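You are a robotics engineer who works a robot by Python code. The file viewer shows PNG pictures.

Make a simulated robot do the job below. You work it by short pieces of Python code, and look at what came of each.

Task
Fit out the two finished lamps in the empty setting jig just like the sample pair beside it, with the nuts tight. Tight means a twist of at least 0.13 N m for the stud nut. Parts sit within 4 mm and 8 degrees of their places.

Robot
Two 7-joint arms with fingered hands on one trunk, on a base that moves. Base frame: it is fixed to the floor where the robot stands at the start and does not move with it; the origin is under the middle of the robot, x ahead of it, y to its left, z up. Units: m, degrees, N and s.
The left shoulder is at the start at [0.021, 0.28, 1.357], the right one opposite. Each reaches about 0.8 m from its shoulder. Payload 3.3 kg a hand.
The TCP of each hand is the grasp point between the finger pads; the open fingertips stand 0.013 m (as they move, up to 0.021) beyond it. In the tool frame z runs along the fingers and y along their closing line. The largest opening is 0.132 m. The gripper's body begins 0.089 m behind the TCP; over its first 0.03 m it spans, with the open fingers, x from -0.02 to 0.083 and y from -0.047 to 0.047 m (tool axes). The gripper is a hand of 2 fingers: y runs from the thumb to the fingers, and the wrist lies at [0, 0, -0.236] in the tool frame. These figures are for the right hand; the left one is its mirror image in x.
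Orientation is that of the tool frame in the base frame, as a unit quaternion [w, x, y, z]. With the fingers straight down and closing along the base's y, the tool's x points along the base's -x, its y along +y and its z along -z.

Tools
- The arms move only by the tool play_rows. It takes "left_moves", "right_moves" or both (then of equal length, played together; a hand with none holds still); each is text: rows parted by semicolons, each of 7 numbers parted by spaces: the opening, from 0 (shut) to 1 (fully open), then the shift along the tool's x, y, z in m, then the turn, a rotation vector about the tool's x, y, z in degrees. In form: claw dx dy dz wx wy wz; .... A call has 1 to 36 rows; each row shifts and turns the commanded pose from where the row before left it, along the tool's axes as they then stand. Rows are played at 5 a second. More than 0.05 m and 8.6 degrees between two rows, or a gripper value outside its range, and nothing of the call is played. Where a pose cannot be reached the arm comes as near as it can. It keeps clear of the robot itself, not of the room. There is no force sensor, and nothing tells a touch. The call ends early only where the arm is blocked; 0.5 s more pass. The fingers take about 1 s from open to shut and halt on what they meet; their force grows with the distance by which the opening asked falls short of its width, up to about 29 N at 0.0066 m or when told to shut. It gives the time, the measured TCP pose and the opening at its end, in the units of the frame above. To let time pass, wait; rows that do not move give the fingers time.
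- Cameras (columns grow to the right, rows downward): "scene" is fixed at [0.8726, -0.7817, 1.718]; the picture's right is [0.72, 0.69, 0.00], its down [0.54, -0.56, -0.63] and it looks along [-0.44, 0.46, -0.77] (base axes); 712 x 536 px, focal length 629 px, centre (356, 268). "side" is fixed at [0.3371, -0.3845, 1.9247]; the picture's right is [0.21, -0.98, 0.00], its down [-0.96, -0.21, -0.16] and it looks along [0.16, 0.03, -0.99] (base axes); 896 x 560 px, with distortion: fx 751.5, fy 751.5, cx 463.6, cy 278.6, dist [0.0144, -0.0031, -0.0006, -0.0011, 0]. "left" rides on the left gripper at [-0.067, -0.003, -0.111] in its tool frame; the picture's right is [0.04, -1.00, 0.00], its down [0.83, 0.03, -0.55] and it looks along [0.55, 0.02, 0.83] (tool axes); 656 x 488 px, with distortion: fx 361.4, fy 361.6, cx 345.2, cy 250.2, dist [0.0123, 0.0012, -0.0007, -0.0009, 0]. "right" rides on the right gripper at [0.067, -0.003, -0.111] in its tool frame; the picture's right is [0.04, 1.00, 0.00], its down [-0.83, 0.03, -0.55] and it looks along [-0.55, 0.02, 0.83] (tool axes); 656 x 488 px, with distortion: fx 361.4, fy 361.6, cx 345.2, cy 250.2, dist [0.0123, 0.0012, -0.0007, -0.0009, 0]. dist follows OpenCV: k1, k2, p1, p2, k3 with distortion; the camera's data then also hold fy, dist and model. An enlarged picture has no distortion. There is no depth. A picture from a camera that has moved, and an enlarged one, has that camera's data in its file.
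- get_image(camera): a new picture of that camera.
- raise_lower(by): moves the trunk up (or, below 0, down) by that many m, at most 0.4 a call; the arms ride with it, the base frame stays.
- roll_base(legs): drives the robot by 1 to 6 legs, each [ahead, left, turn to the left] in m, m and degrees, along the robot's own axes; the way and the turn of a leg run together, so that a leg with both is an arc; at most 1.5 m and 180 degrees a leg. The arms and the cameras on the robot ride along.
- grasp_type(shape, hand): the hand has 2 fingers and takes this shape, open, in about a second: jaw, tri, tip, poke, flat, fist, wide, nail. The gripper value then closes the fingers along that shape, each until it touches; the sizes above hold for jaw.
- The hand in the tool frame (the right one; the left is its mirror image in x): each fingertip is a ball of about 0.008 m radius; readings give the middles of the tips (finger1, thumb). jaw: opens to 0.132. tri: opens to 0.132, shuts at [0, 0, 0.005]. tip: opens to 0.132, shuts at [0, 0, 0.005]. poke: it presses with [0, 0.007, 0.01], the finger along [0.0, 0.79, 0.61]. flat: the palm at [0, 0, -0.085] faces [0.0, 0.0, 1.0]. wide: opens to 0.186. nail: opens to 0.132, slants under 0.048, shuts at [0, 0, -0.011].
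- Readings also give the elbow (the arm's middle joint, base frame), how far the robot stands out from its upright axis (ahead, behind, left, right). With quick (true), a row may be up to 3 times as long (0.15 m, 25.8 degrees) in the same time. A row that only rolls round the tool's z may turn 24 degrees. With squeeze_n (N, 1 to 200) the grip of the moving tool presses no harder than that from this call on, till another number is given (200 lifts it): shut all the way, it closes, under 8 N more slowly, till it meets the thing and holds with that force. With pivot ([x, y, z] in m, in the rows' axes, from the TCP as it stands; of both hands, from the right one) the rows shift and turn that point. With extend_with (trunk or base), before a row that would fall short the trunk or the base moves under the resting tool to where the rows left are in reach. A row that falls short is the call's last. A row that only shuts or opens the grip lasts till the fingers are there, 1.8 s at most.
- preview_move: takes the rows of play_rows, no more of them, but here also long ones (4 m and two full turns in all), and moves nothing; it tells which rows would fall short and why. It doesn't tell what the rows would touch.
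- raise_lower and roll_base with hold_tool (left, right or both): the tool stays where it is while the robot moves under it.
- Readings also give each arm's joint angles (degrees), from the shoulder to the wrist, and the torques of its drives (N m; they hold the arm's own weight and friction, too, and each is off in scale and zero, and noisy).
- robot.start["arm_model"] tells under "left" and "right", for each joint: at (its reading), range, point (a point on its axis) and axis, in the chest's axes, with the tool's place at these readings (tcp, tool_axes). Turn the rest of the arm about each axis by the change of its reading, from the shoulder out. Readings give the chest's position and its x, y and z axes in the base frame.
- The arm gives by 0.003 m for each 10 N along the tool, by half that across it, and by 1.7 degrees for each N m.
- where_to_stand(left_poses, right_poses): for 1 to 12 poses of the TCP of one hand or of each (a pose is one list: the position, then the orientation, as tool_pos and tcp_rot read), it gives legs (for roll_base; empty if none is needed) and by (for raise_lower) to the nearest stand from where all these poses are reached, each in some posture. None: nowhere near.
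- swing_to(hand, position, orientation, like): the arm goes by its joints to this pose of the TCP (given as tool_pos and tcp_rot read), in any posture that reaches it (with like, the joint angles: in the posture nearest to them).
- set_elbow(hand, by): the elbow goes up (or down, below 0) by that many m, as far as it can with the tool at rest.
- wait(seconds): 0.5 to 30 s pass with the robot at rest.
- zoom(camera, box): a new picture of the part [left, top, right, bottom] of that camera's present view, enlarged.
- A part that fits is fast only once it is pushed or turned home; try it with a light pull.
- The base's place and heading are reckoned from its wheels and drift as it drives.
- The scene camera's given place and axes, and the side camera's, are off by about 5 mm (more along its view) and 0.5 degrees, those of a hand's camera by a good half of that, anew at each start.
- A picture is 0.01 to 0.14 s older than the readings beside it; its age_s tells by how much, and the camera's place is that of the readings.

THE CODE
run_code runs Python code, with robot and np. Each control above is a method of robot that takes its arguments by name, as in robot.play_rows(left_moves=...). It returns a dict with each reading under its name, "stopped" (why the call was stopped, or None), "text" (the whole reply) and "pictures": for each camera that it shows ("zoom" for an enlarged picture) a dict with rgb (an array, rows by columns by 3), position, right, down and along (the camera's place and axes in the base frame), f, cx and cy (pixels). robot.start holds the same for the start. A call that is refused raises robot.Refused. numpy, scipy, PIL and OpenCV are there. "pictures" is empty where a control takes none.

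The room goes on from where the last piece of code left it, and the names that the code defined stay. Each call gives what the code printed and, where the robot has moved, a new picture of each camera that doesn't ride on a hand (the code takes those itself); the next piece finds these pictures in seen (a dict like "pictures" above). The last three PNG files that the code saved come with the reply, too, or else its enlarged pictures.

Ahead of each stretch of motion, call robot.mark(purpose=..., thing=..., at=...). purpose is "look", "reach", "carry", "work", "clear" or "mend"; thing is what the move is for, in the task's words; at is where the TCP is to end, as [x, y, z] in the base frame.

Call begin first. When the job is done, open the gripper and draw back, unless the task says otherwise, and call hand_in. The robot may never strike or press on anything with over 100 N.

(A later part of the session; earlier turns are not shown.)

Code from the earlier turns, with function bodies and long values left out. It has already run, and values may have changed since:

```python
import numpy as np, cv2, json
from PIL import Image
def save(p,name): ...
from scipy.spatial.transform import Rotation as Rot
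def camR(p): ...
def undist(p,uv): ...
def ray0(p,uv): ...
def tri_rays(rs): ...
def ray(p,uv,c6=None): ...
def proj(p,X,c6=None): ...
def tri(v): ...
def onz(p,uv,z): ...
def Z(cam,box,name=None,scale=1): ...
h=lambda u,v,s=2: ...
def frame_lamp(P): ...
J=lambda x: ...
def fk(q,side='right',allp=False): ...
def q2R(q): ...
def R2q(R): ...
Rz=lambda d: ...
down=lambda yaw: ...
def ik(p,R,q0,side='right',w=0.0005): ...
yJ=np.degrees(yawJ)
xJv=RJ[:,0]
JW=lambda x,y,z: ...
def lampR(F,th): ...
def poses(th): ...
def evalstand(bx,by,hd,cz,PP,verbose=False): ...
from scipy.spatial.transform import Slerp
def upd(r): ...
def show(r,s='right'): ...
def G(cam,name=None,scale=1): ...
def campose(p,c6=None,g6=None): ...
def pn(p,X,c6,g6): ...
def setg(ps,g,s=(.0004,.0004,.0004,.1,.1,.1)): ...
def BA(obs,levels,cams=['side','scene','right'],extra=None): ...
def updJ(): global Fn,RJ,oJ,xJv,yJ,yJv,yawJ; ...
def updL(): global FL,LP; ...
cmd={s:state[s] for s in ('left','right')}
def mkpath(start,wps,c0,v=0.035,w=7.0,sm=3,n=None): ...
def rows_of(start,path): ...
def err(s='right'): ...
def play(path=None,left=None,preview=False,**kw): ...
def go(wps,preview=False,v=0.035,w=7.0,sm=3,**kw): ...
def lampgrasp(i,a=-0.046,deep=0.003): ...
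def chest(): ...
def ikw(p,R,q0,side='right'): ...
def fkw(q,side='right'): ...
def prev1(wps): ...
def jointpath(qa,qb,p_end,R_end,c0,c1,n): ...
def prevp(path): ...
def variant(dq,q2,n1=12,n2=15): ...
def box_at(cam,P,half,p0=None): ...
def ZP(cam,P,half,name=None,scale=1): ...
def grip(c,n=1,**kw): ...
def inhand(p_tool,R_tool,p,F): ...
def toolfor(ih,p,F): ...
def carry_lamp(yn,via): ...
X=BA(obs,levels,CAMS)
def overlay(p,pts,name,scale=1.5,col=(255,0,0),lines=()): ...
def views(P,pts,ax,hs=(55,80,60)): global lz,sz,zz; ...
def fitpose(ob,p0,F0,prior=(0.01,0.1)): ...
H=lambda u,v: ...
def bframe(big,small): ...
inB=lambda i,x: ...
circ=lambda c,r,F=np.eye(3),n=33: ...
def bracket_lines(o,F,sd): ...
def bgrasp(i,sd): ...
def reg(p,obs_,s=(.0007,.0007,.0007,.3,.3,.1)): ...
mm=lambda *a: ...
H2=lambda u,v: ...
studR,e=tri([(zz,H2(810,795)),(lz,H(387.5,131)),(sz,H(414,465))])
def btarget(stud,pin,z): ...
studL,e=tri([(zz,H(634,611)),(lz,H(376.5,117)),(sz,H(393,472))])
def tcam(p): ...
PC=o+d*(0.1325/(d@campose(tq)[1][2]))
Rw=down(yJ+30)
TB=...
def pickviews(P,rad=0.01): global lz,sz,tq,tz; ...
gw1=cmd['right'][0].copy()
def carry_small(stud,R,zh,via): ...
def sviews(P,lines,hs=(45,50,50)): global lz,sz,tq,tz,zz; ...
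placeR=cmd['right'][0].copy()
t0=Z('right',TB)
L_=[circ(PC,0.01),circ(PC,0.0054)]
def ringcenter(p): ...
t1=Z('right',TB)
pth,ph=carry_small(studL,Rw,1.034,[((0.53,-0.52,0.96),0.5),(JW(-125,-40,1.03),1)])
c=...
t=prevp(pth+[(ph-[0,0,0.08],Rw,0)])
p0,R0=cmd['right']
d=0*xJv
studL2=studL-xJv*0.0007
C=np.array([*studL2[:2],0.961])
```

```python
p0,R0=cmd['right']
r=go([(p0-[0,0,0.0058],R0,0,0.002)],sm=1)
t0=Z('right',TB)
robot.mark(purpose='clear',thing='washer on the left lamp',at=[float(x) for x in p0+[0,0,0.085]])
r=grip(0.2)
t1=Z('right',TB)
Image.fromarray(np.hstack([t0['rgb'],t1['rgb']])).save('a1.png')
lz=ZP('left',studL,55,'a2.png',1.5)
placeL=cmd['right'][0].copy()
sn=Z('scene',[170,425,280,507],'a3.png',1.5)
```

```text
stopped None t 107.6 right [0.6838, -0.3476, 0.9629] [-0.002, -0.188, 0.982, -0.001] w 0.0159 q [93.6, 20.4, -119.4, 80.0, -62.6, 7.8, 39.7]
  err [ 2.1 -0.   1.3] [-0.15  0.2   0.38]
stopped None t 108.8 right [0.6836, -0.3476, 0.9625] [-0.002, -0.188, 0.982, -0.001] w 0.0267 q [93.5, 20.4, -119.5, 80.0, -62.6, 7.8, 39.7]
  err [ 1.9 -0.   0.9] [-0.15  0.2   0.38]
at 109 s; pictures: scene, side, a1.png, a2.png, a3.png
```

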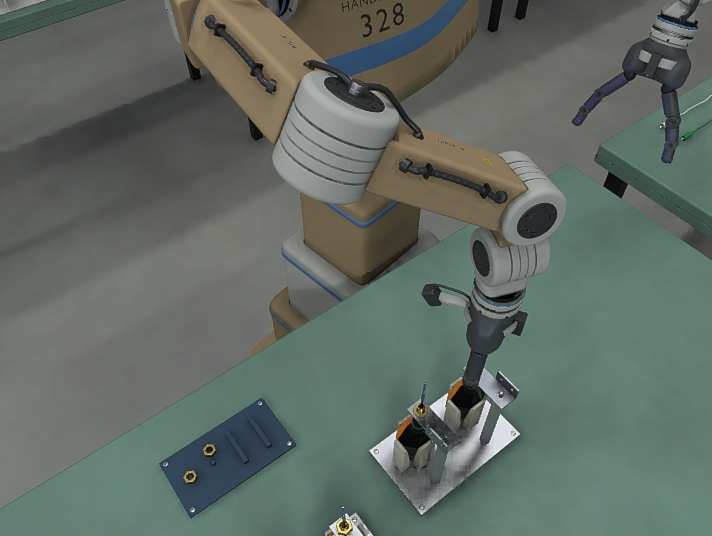

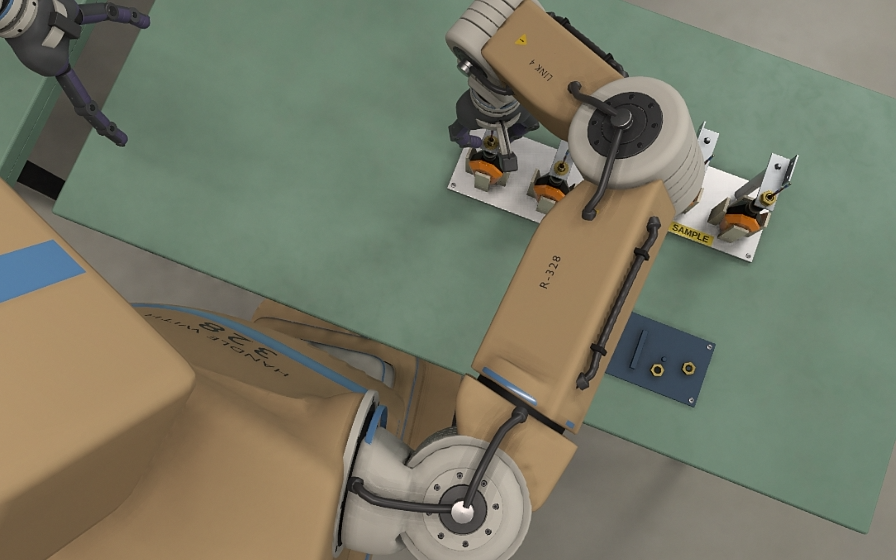

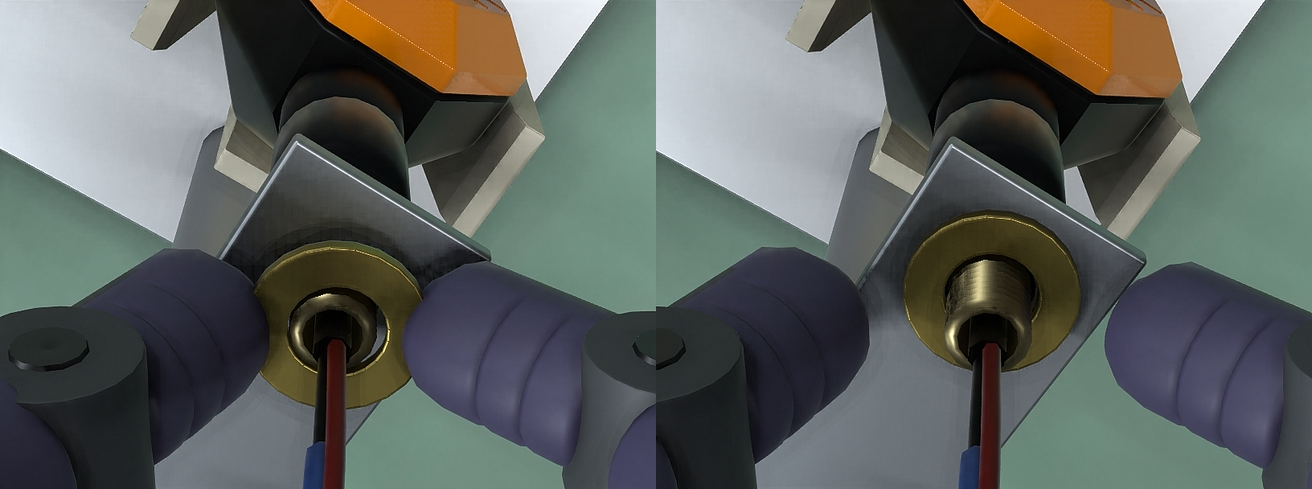

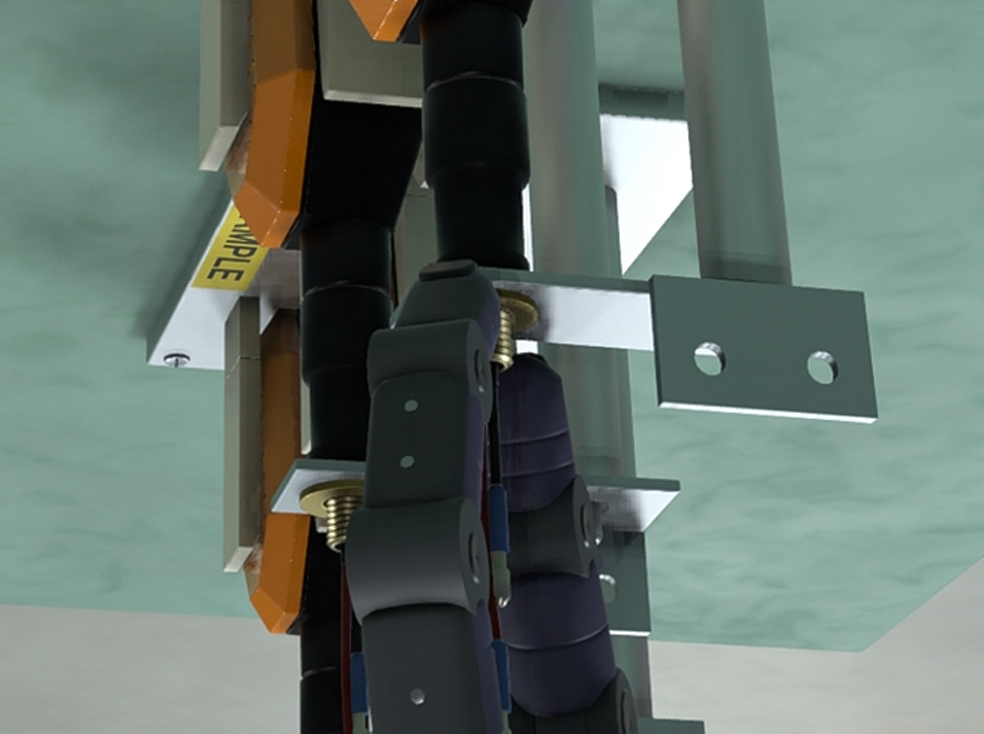

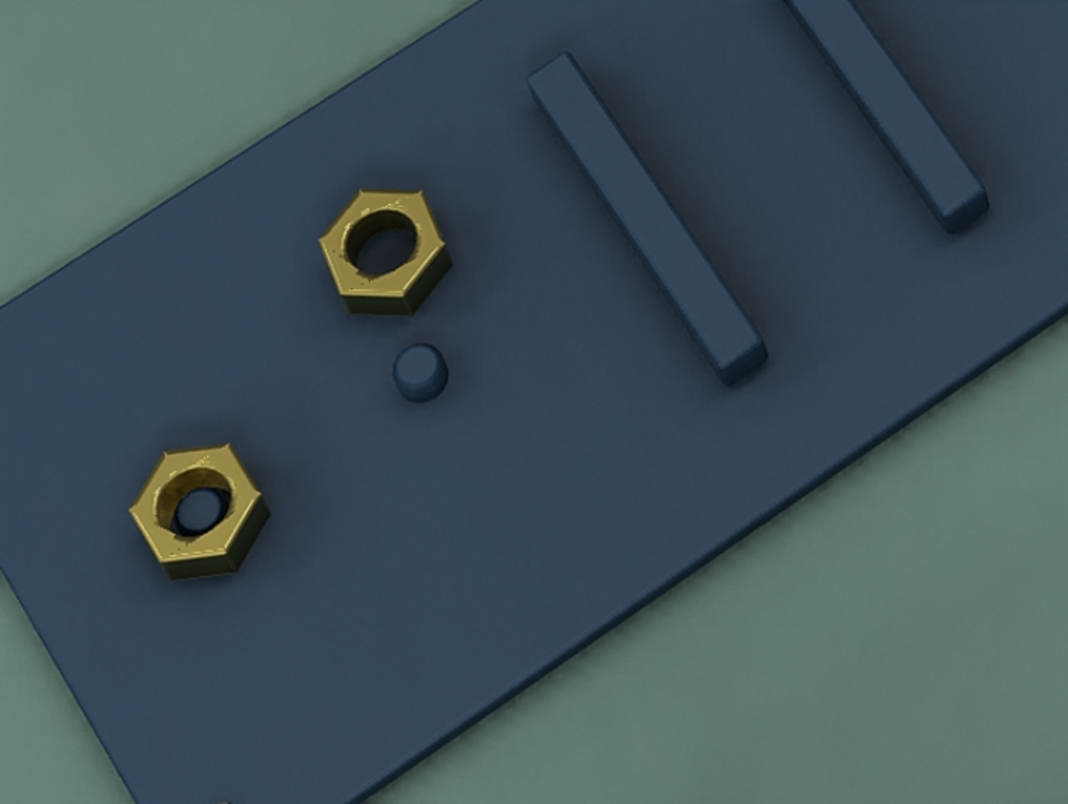

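```python
def hexfit(p,verts,z,s=1.5):
    V=np.array([onz(p,h(u,v,s),z) for u,v in verts]);c=V.mean(0);d=V-c
    a=np.angle(np.mean(np.exp(6j*np.arctan2(d[:,1],d[:,0]))))/6
    return c,np.degrees(a),np.linalg.norm(d,axis=1).mean()
N1=hexfit(sn,[(361,190),(421,191),(444,245),(404,293),(341,293),(319,240)],0.8096)
N2=hexfit(sn,[(165,452),(228,444),(261,494),(227,553),(163,560),(129,511)],0.8096)
for c,a,rr in (N1,N2): print(c,J(c),'corner az (J)',a-yJ,'R',rr,'tool yaw_rel for flats',[(round(a-yJ+30-90+60*k)) for k in range(-1,4)])
print(J(onz(sn,H(419,369),0.8056)),J(X['w2']),gw1,J(placeR),J(placeL),J(studR),J(studL2))
```

```text
[ 0.4448 -0.6568  0.8096] [-237.7 -340.6  809.6] corner az (J) -8.831150987297967 R 0.009604582255299947 tool yaw_rel for flats [-129, -69, -9, 51, 111]
[ 0.4574 -0.7014  0.8096] [-218.5 -382.8  809.6] corner az (J) 0.8394777056490836 R 0.009669961543285704 tool yaw_rel for flats [-119, -59, 1, 61, 121]
[-218.2 -345.7  805.6] [-218.3 -305.8  811.1] [ 0.4735 -0.5836  0.8149] [-50.  -99.9 958.5] [-50.4   0.9 961.6] [ -47.2 -101.2  956.7] [-48.7   0.1 956.6]
at 109 s; pictures: none, as the robot has not moved
```

```python
BT=np.array([0.0022,-0.001,0])
def ngrasp(c,yr):
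    R=down(yJ+yr);g=c-R@PC-BT;g[2]=0.8148;return g,R
gn,Rn=ngrasp(N1[0],-9)
p0,R0=cmd['right'];sl=Slerp([0,1],Rot.from_matrix([R0,Rn]))
wps=[(p0+[0,0,0.01],R0,0.2,0.01),(p0+[0,0,0.088],R0,0.2,0.025),(JW(-125,-25,1.045),sl(0.1).as_matrix(),0.2),(gn+[0.02,0.03,0.09],sl(0.9).as_matrix(),0.17),(gn+[0,0,0.05],Rn,0.165,0.03),(gn+[0,0,0.017],Rn,0.165,0.02)]
pth=mkpath(cmd['right'],wps,0.2,v=0.04,w=7.5,sm=3)
for p,R,c in pth[:12]: print(J(p))
t=prevp(pth+[(gn,Rn,0.15)]);print(len(pth),t,gn)
def hexl(c,F=np.eye(3),a0=0,R=0.0098): return [c+F@np.array([R*np.cos(np.radians(a0+60*k)),R*np.sin(np.radians(a0+60*k)),0]) for k in range(7)]
if t.startswith('every'):
    robot.mark(purpose='reach',thing='first nut',at=[float(x) for x in gn])
    r=play(pth)
    tz=Z('right',TB);tq=tcam(tz);overlay(tq,[PC],'a1.png',1.5,lines=[hexl(PC+[0,0,0.0186]),circ(PC+[0,0,0.0186],0.0054)])
    sz=ZP('scene',JW(-30,-55,0.96),60,'a2.png',1.5)
```

```text
[-50.4   0.9 963.6]
[-50.4   0.9 972.2]
[-50.4   0.9 989.6]
[ -50.4    0.9 1012.7]
[ -54.6   -0.5 1033.7]
[ -72.2   -6.7 1044.9]
[-101.1  -19.5 1044.9]
[-125.8  -41.5 1036.1]
[-141.2  -71.2 1022. ]
[-152.7 -104.1 1005.6]
[-164.3 -136.9  989.3]
[-175.8 -169.7  972.9]
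21 every row is in reach [ 0.4437 -0.6553  0.8148]
stopped None t 114.2 right [0.4452, -0.6561, 0.8332] [0.001, 0.152, 0.988, 0.0] w 0.0208 q [70.2, 78.6, -127.9, 94.4, -32.6, -7.8, 31.2]
  err [ 1.5 -0.8  1.4] [-0.02 -0.11  0.21]
at 114 s; pictures: scene, side, a1.png, a2.png
```

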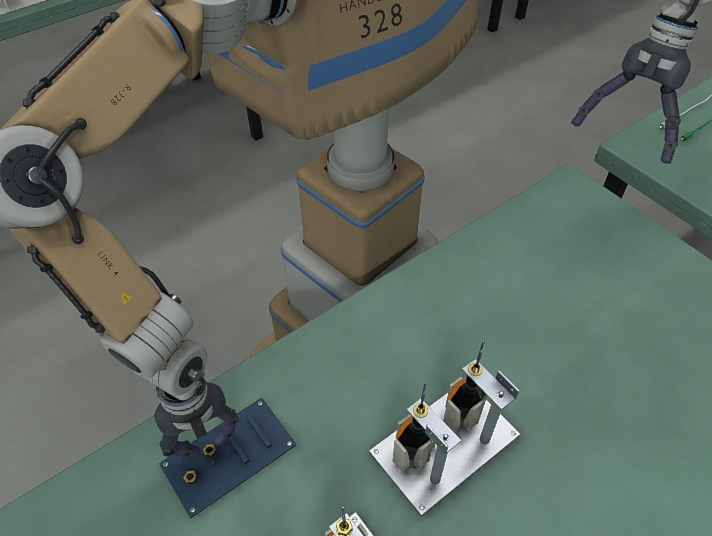

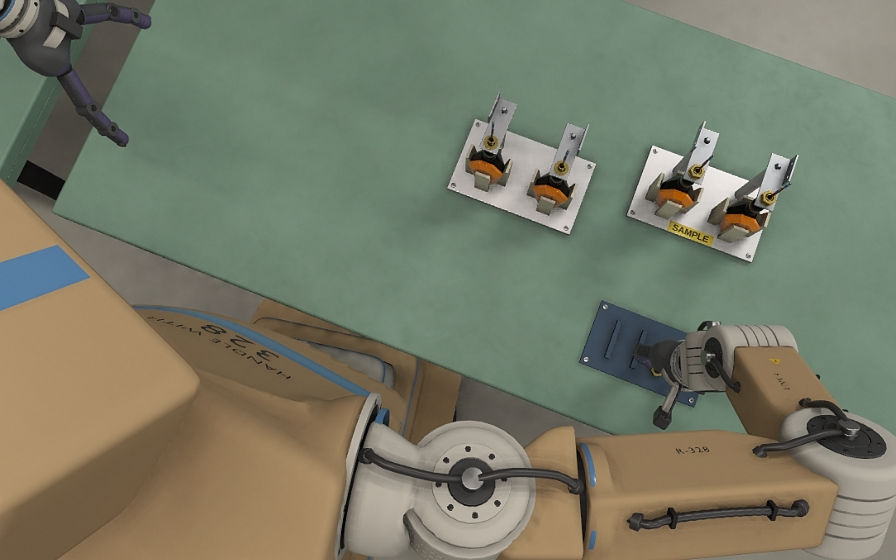

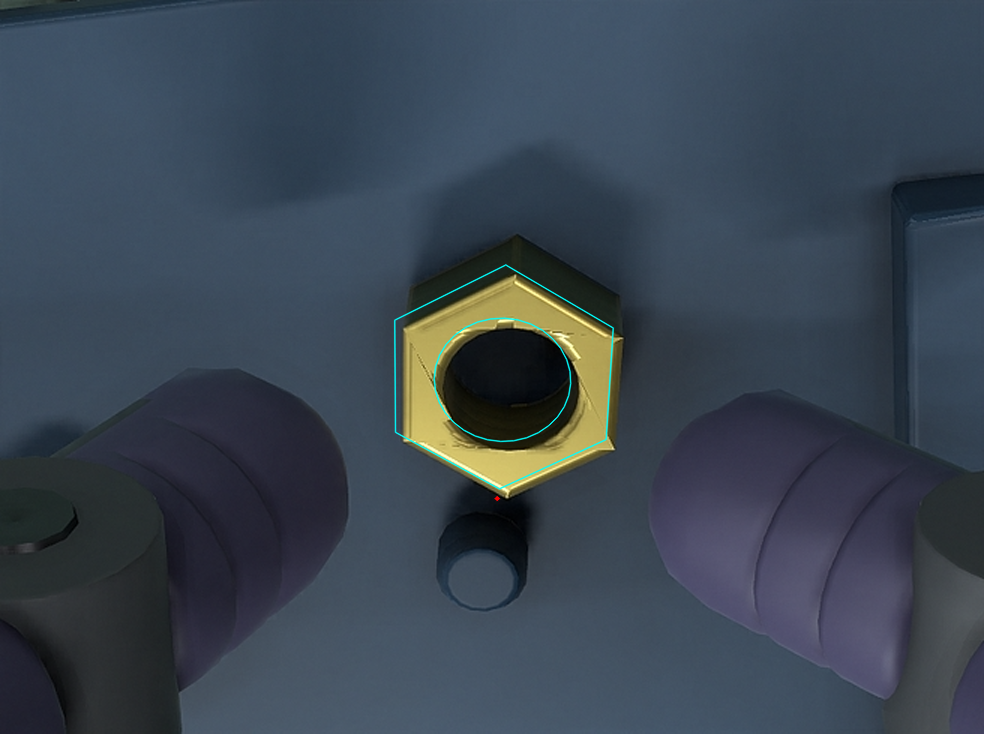

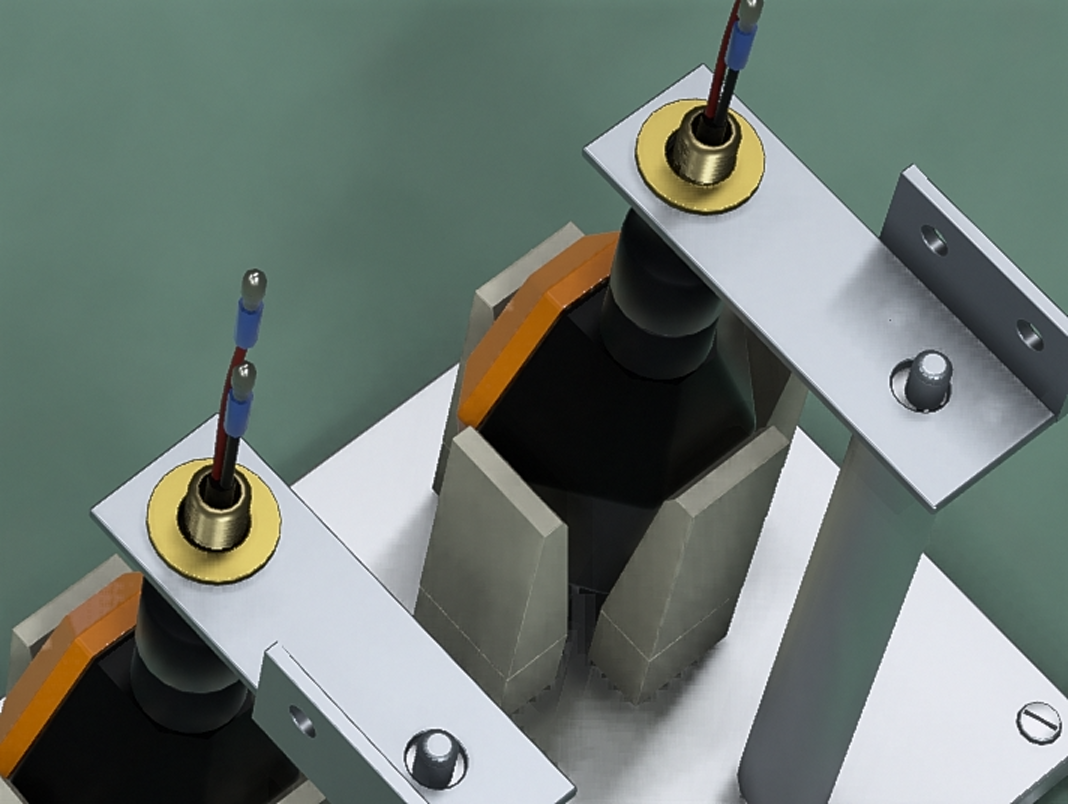

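```python
p0,R0=cmd['right'];d=R0@np.array([-0.0003,0.0004,0])
r=go([(p0+d-[0,0,0.006],R0,0.165,0.006),(p0+d-[0,0,0.0172],R0,0.165,0.005)],sm=2)
print(r['right_joint torques'])
tz=Z('right',TB);tq=tcam(tz);overlay(tq,[PC],'a1.png',1.5,lines=[hexl(PC+[0,0,0.0016]),circ(PC+[0,0,0.0016],0.0054)])
sz=ZP('scene',N1[0],55,'a2.png',1.5)
```

```text
stopped None t 115.6 right [0.4468, -0.655, 0.8183] [0.001, 0.152, 0.988, -0.001] w 0.0217 q [66.9, 75.7, -128.2, 91.1, -29.1, -6.8, 31.8]
  err [2.7 0.  3.7] [-0.13 -0.1   0.21]
[4.01, 3.55, 1.17, 0.86, -0.27, -0.06, 0.06]
at 116 s; pictures: scene, side, a1.png, a2.png
```

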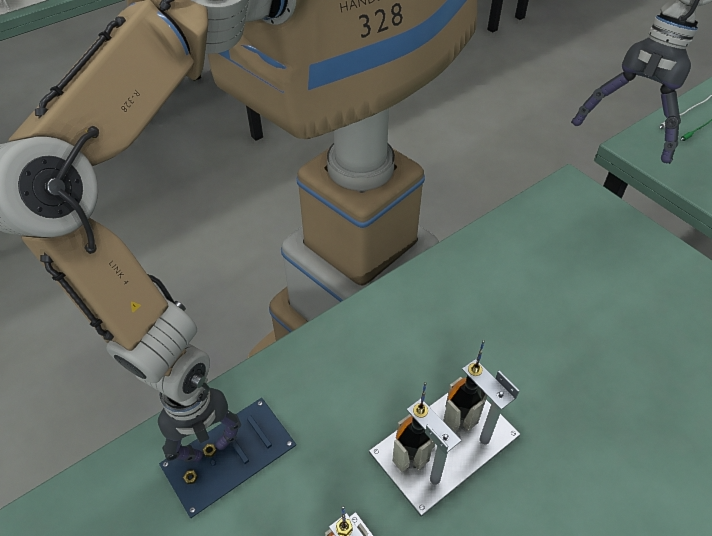

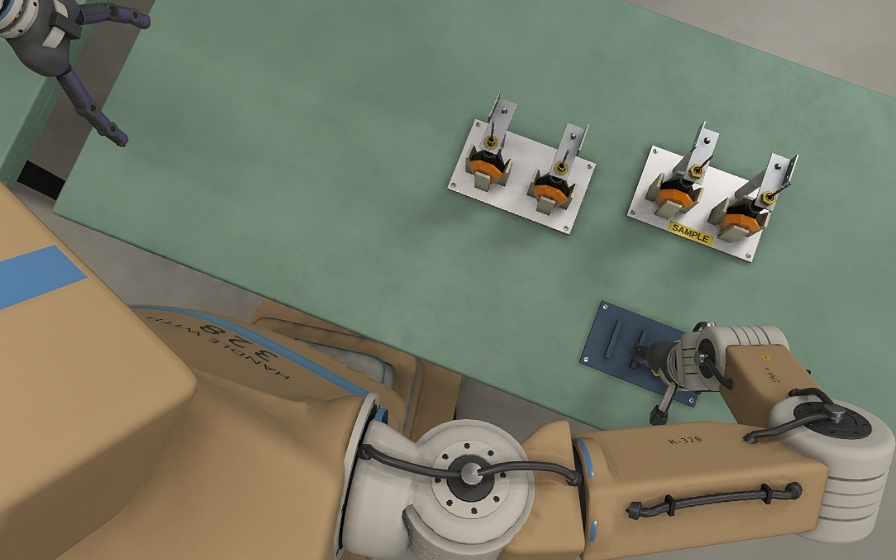

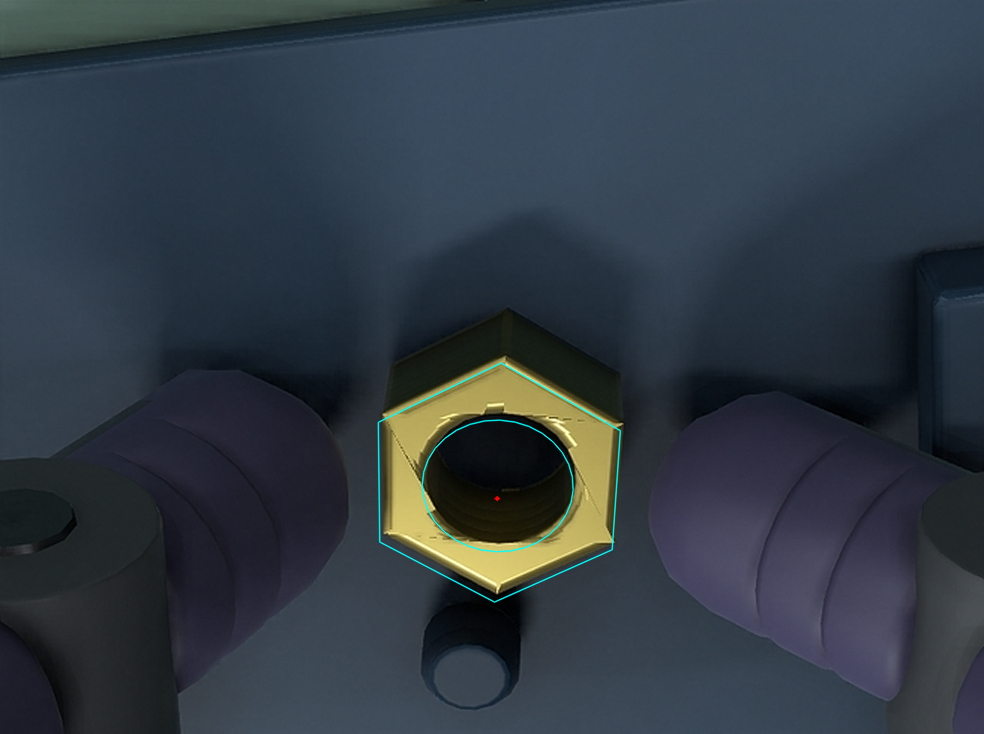

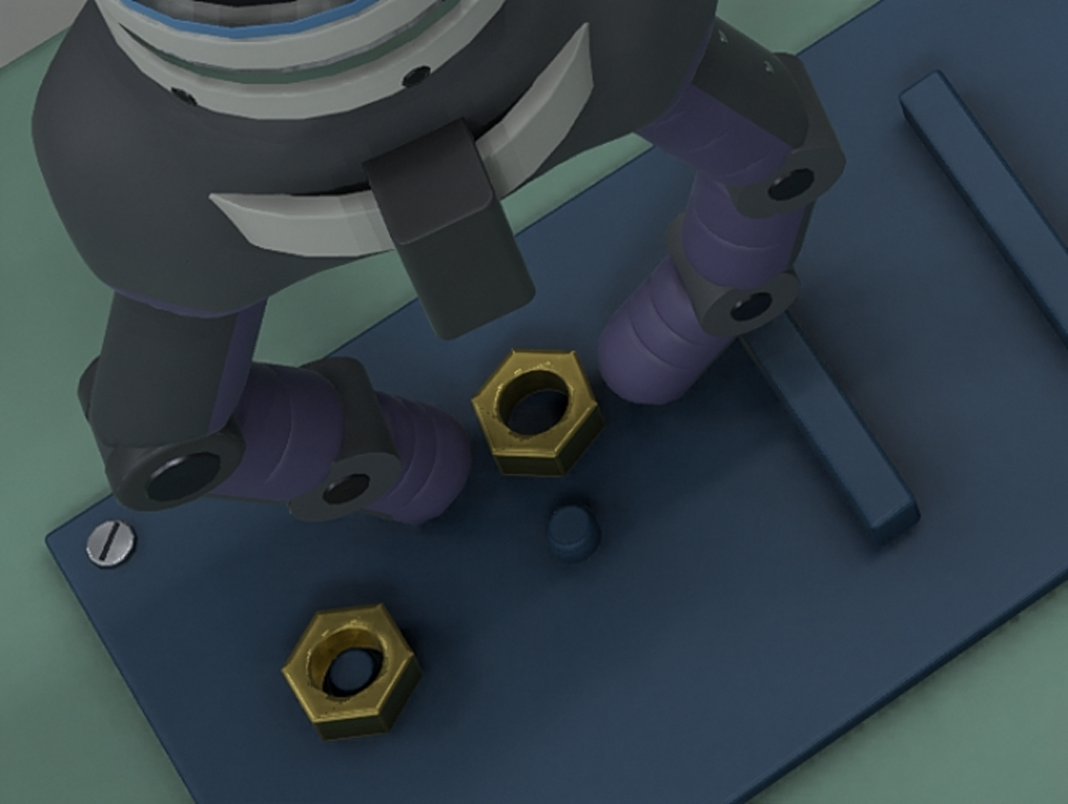

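```python
p0,R0=cmd['right'];p1=p0+R0@np.array([0.0011,0.0001,-0.0006])
r=play([(p1,R0,0.165),(p1,R0,0.0),(p1,R0,0.0),(p1,R0,0.0)],squeeze_n=8)
gn1=p1.copy()
t0=Z('right',TB)
robot.mark(purpose='carry',thing='nut onto the right lamp',at=[float(x) for x in studR])
r=go([(p1+[0,0,0.03],R0,0,0.008)],sm=2)
t1=Z('right',TB)
L_=[hexl(PC+[0,0,0.0016]),circ(PC+[0,0,0.0016],0.0054)]
Image.fromarray(np.hstack([overlay(tcam(t),[PC],None,1,lines=L_) for t in (t0,t1)])).save('a1.png')
lz=ZP('left',N1[0]+[0,0,0.02],55,'a2.png',1.5)
sz=ZP('scene',N1[0]+[0,0,0.02],55,'a3.png',1.5)
```

```text
stopped None t 116.8 right [0.4451, -0.6553, 0.8172] [0.001, 0.152, 0.988, -0.002] w 0.0159 q [66.8, 75.8, -128.2, 91.4, -29.1, -7.1, 31.8]
  err [ 2.  -0.7  2. ] [-0.24 -0.08  0.21]
stopped None t 118.5 right [0.4444, -0.6557, 0.8481] [0.0, 0.152, 0.988, 0.0] w 0.0001 q [71.7, 81.3, -125.9, 97.0, -36.2, -8.7, 30.5]
  err [ 1.3 -1.1  2.9] [0.   0.   0.21]
at 118 s; pictures: scene, side, a1.png, a2.png, a3.png
```

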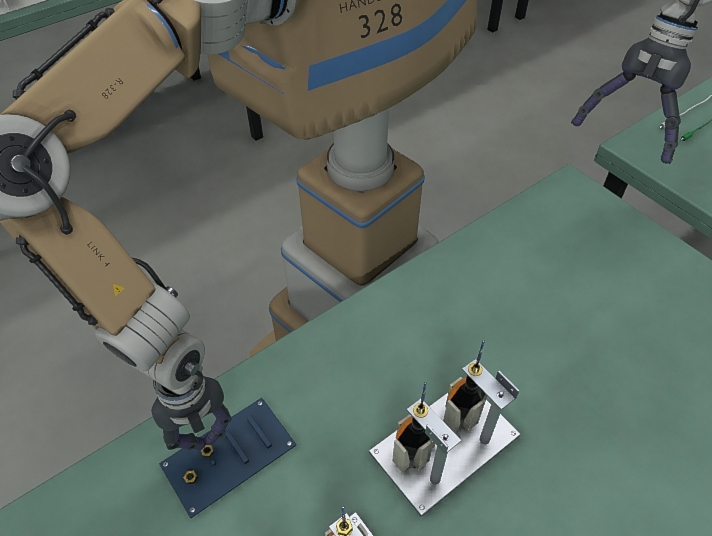

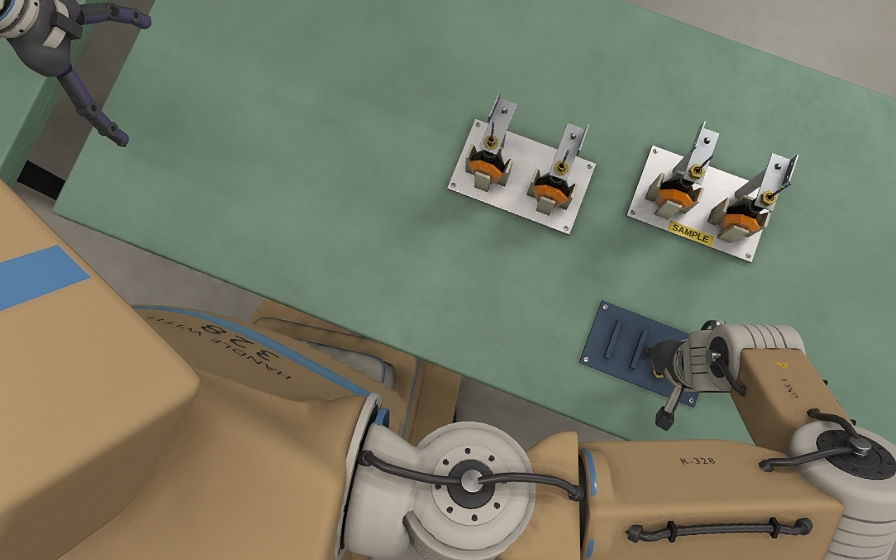

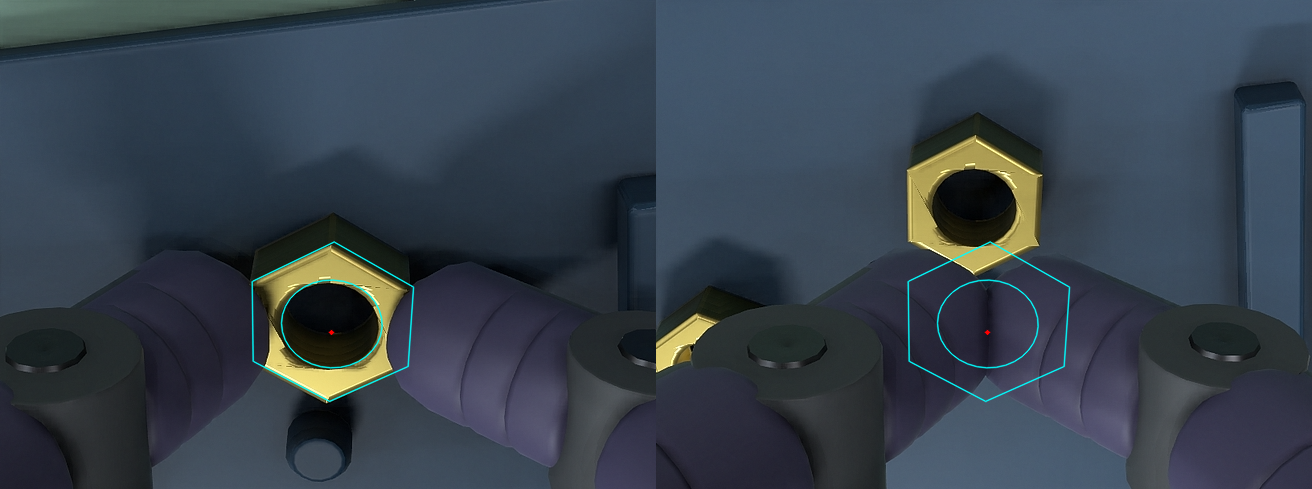

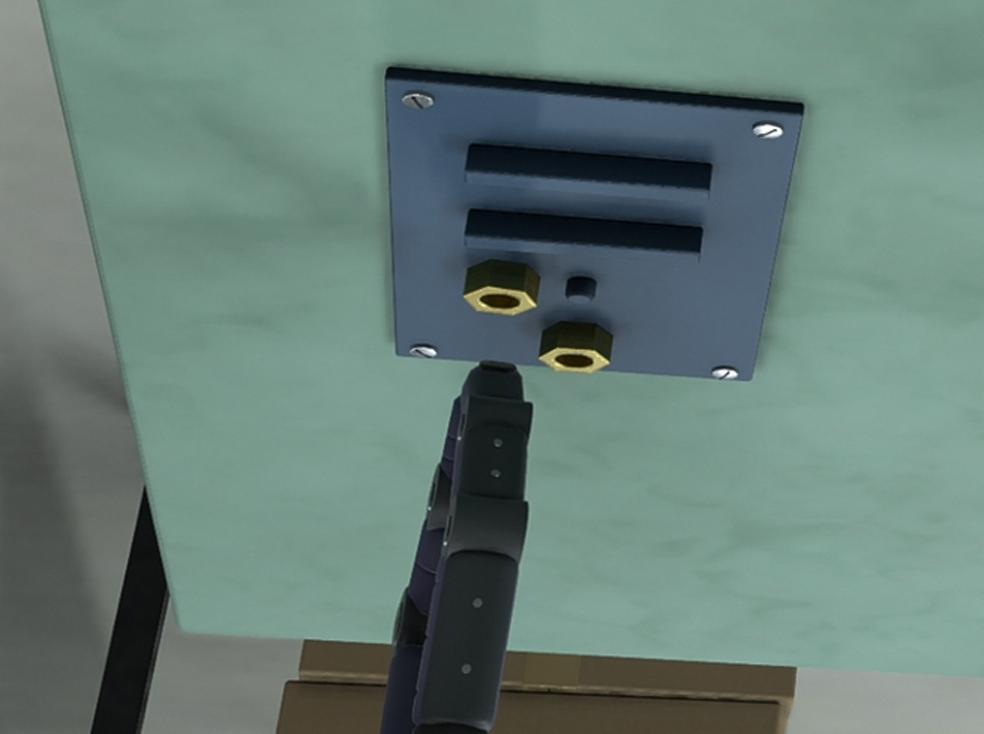

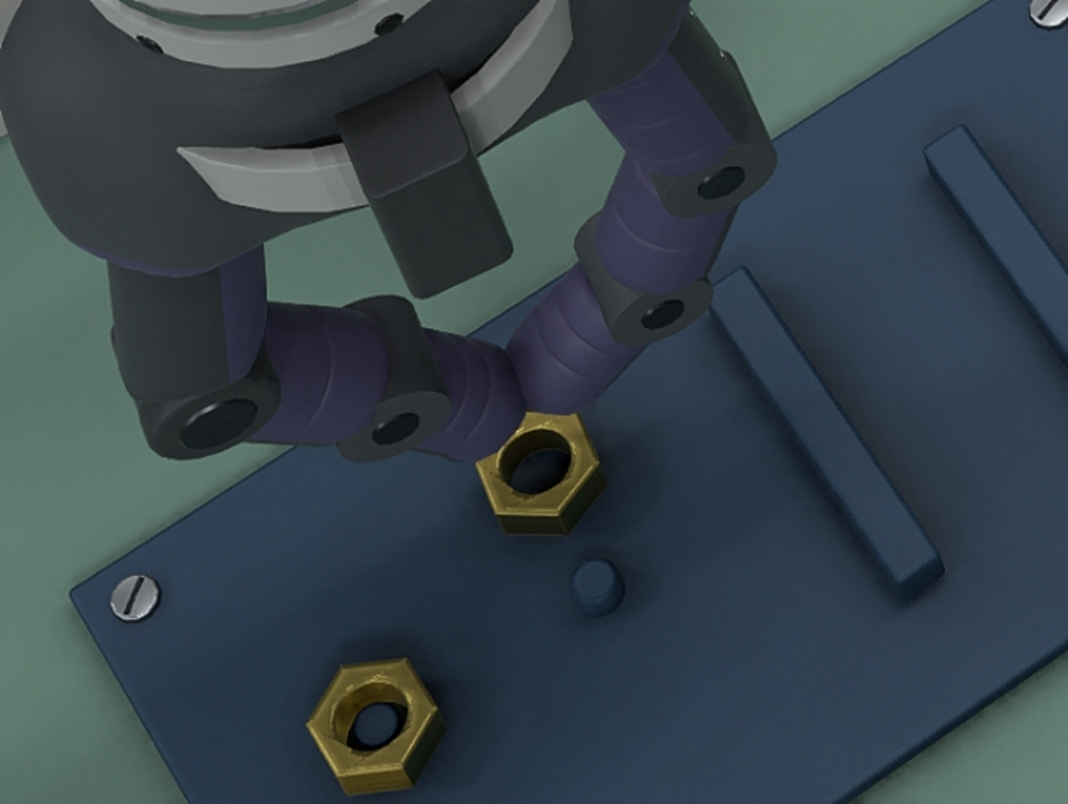

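```python
robot.mark(purpose='mend',thing='first nut, slipped from the pinch',at=[float(x) for x in gn1])
r=upd(robot.grasp_type(shape='nail',hand='right'));show(r);print(r['right_fingertips'],err())
r=grip(0.027/0.132);print(r['right_fingertips'],r['right_shape'])
tz=Z('right',[160,60,510,320],'a1.png',1.5)
lz=ZP('left',N1[0]+[0,0,0.04],55,'a2.png',1.5)
sz=ZP('scene',N1[0]+[0,0,0.02],55,'a3.png',1.5)
```

```text
stopped None t 119.4 right [0.4443, -0.6556, 0.848] [0.0, 0.152, 0.988, 0.0] w 0.1315 q [71.7, 81.2, -125.9, 97.0, -36.2, -8.7, 30.5]
[[0.0006, 0.0669, 0.0078], [-0.0002, -0.071, 0.0063]] (array([ 1.2, -1. ,  2.8]), array([0.  , 0.  , 0.21]))
stopped None t 121.9 right [0.4443, -0.6556, 0.848] [0.0, 0.152, 0.988, 0.0] w 0.0262 q [71.7, 81.2, -125.9, 97.0, -36.2, -8.7, 30.5]
  err [ 1.2 -1.   2.8] [0.   0.   0.21]
[[0.0003, 0.0191, -0.0124], [0.0001, -0.022, -0.012]] nail
at 122 s; pictures: scene, side, a1.png, a2.png, a3.png
```

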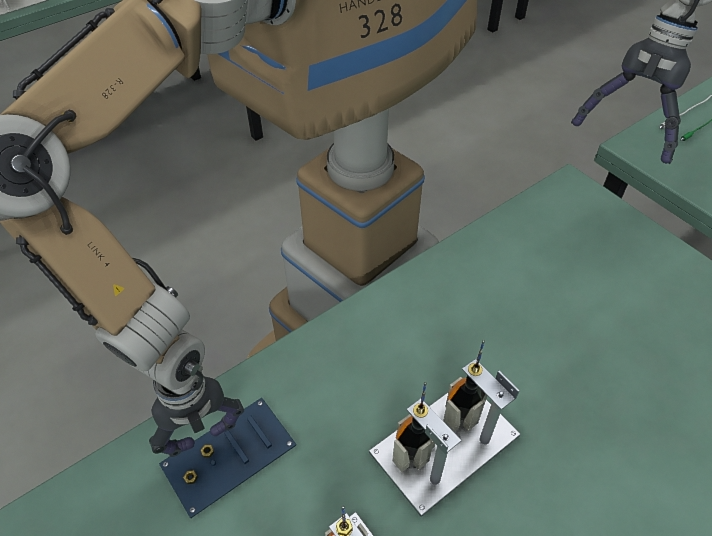

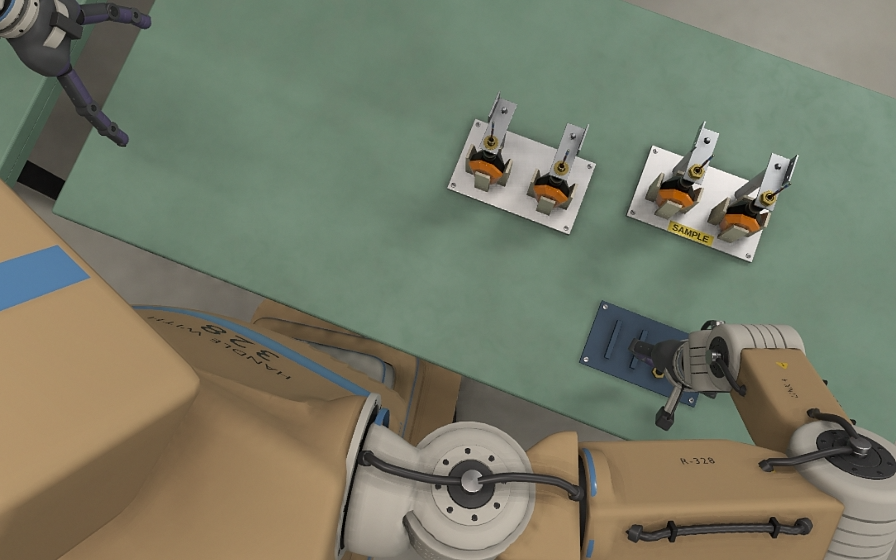

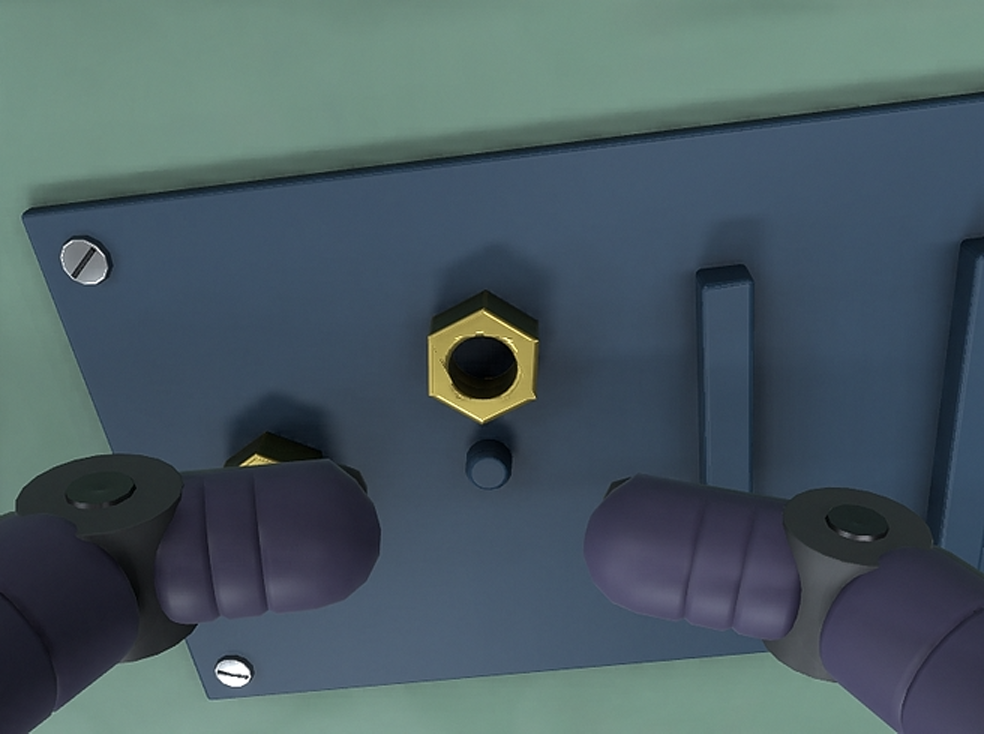

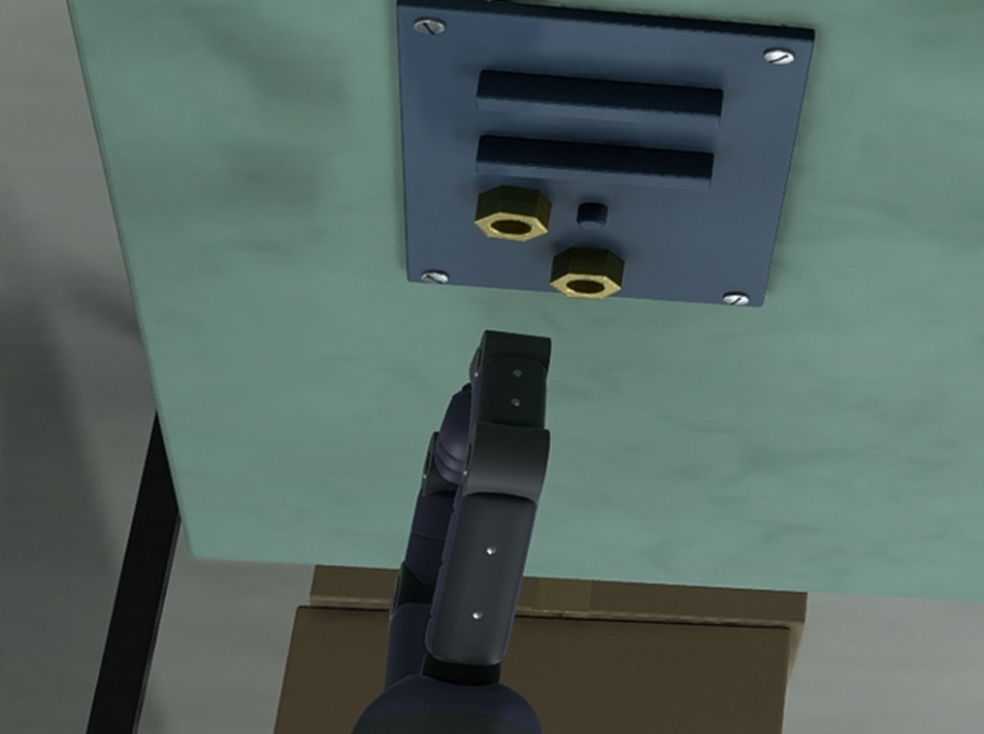

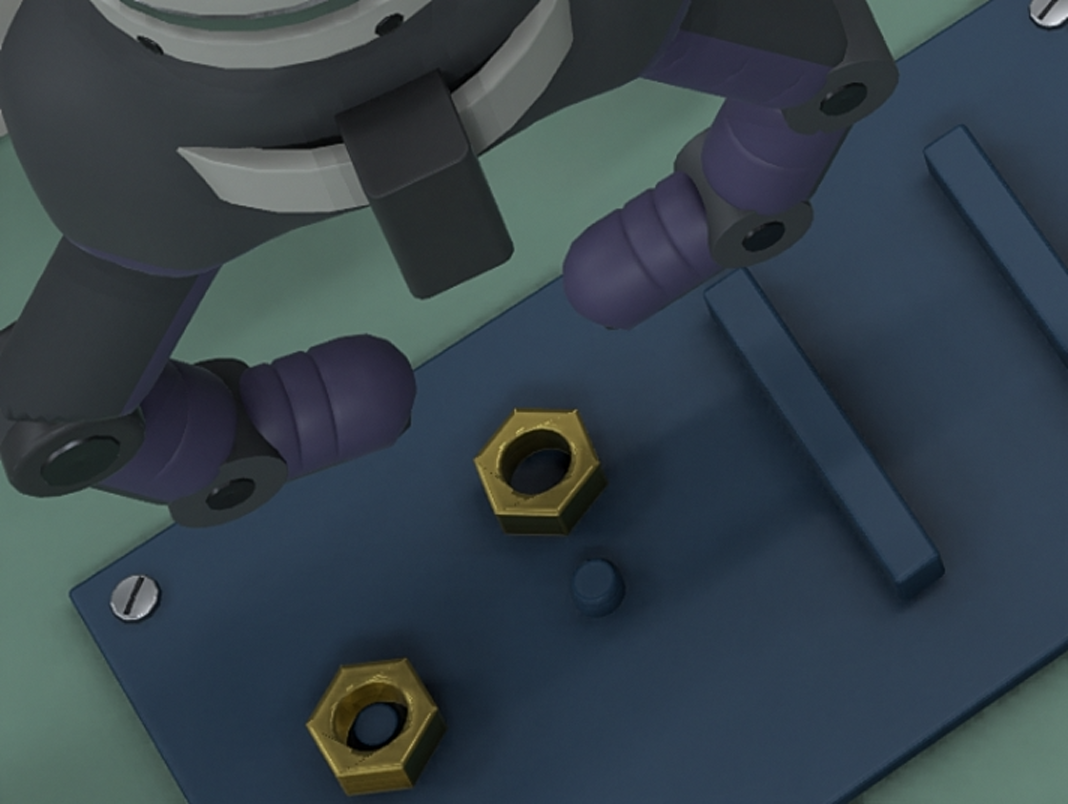

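```python
N1=hexfit(sz,[(515,409),(577,410),(600,463),(562,514),(497,514),(474,461)],0.8096)
N2=hexfit(sz,[(341,665),(405,658),(438,709),(404,767),(340,775),(305,725)],0.8096)
for c,a,rr in (N1,N2): print(J(c),'flats yaw_rel',[(round(a-yJ+30-90+60*k)) for k in range(-1,4)])
peg=onz(sz,H(596,582),0.8056);print('peg',J(peg))
tq=tcam(tz)
def ontoolx(uv,x):
    o,d=ray(tq,uv);return np.round((o+d*(x-o[0])/d[0])*1000,1)
print('knuckle discs',ontoolx(H(100,487),0.012),ontoolx(H(857,520),0.012))
print('ball centres',ontoolx(H(310,537),0.0009),ontoolx(H(656,546),0.0009))
print('nail corners',ontoolx(H(365,483),0.0009+0.004),ontoolx(H(610,483),0.0009+0.004))
zt_=Z('right',[270,190,400,287],'a1.png',1.5)
for nm,c,others in (('n1',N1[0],[('peg',peg),('n2',N2[0])]),('n2',N2[0],[('peg',peg),('n1',N1[0])])):
    for yr in (-69,-64,-59,1,46,51,61):
        u=down(yJ+yr)[:,1];print(nm,yr,[(k,round(abs(np.cross(u,o-c)[2])*1000,1),round((u@(o-c))*1000)) for k,o in others])
```

```text
[-238.9 -343.6  809.6] flats yaw_rel [-128, -68, -8, 52, 112]
[-218.5 -382.8  809.6] flats yaw_rel [-119, -59, 1, 61, 121]
peg [-218.4 -345.6  805.6]
knuckle discs [ 12.  -40.8 -21.8] [ 12.   36.7 -23.3]
ball centres [  0.9 -21.7 -13.3] [  0.9  18.4 -12.8]
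nail corners [  4.9 -15.9  -7.5] [ 4.9 13.2 -5.5]
n1 -69 [('peg', np.float64(9.2), 18), ('n2', np.float64(43.9), 5)]
n1 -64 [('peg', np.float64(10.8), 18), ('n2', np.float64(44.1), 1)]
n1 -59 [('peg', np.float64(12.3), 17), ('n2', np.float64(44.1), -3)]
n1 1 [('peg', np.float64(20.5), -2), ('n2', np.float64(19.7), -40)]
n1 46 [('peg', np.float64(12.8), -16), ('n2', np.float64(14.0), -42)]
n1 51 [('peg', np.float64(11.4), -17), ('n2', np.float64(17.6), -41)]
n1 61 [('peg', np.float64(8.2), -19), ('n2', np.float64(24.4), -37)]
n2 -69 [('peg', np.float64(34.7), 13), ('n1', np.float64(43.9), -5)]
n2 -64 [('peg', np.float64(33.4), 16), ('n1', np.float64(44.1), -1)]
n2 -59 [('peg', np.float64(31.8), 19), ('n1', np.float64(44.1), 3)]
n2 1 [('peg', np.float64(0.8), 37), ('n1', np.float64(19.7), 40)]
n2 46 [('peg', np.float64(26.8), 26), ('n1', np.float64(14.0), 42)]
n2 51 [('peg', np.float64(29.0), 23), ('n1', np.float64(17.6), 41)]
n2 61 [('peg', np.float64(32.6), 18), ('n1', np.float64(24.4), 37)]
at 122 s; pictures: a1.png
```

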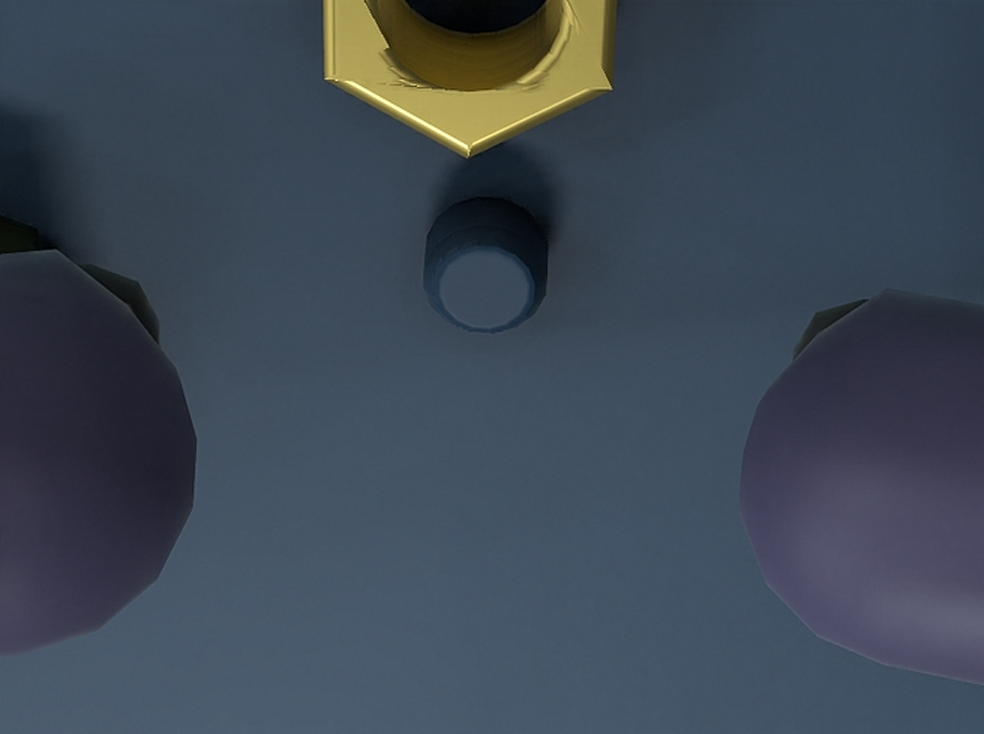

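```python
PN=np.array([0.0009,-0.0015,-0.013])
def ngraspN(c,yr):
    R=down(yJ+yr);g=c-R@PN-BT-np.array([0.001,0,0]);g[2]=0.7984;return g,R
gn,Rn=ngraspN(N1[0],50)
robot.mark(purpose='mend',thing='first nut, gripped anew with the nails',at=[float(x) for x in gn])
cN=0.026/0.132
r=go([(gn+[0,0,0.022],Rn,cN),(gn+[0,0,0.011],Rn,cN,0.008)],w=8,sm=2)
TN=[240,150,430,292]
tz=Z('right',TN);tq=tcam(tz);c_=PN+[0,0,0.012];overlay(tq,[PN],'a1.png',1.5,lines=[hexl(c_),circ(c_,0.0054)])
sz=ZP('scene',N1[0]+[0,0,0.01],55,'a2.png',1.5)
lz=ZP('left',N1[0]+[0,0,0.01],55,'a3.png',1.5)
print(r['right_joint torques'],r['right_fingertips'])
```

```text
stopped None t 124.6 right [0.4407, -0.6574, 0.8117] [-0.002, -0.352, 0.936, -0.001] w 0.026 q [61.8, 75.5, -123.9, 90.0, -28.5, -7.1, -28.0]
  err [ 1.1 -0.5  2.3] [-0.19  0.17 -0.08]
[5.24, 5.44, 2.19, 0.55, -0.25, 0.06, 0.06] [[0.0001, 0.0212, -0.011], [-0.0002, -0.0219, -0.0117]]
at 125 s; pictures: scene, side, a1.png, a2.png, a3.png
```

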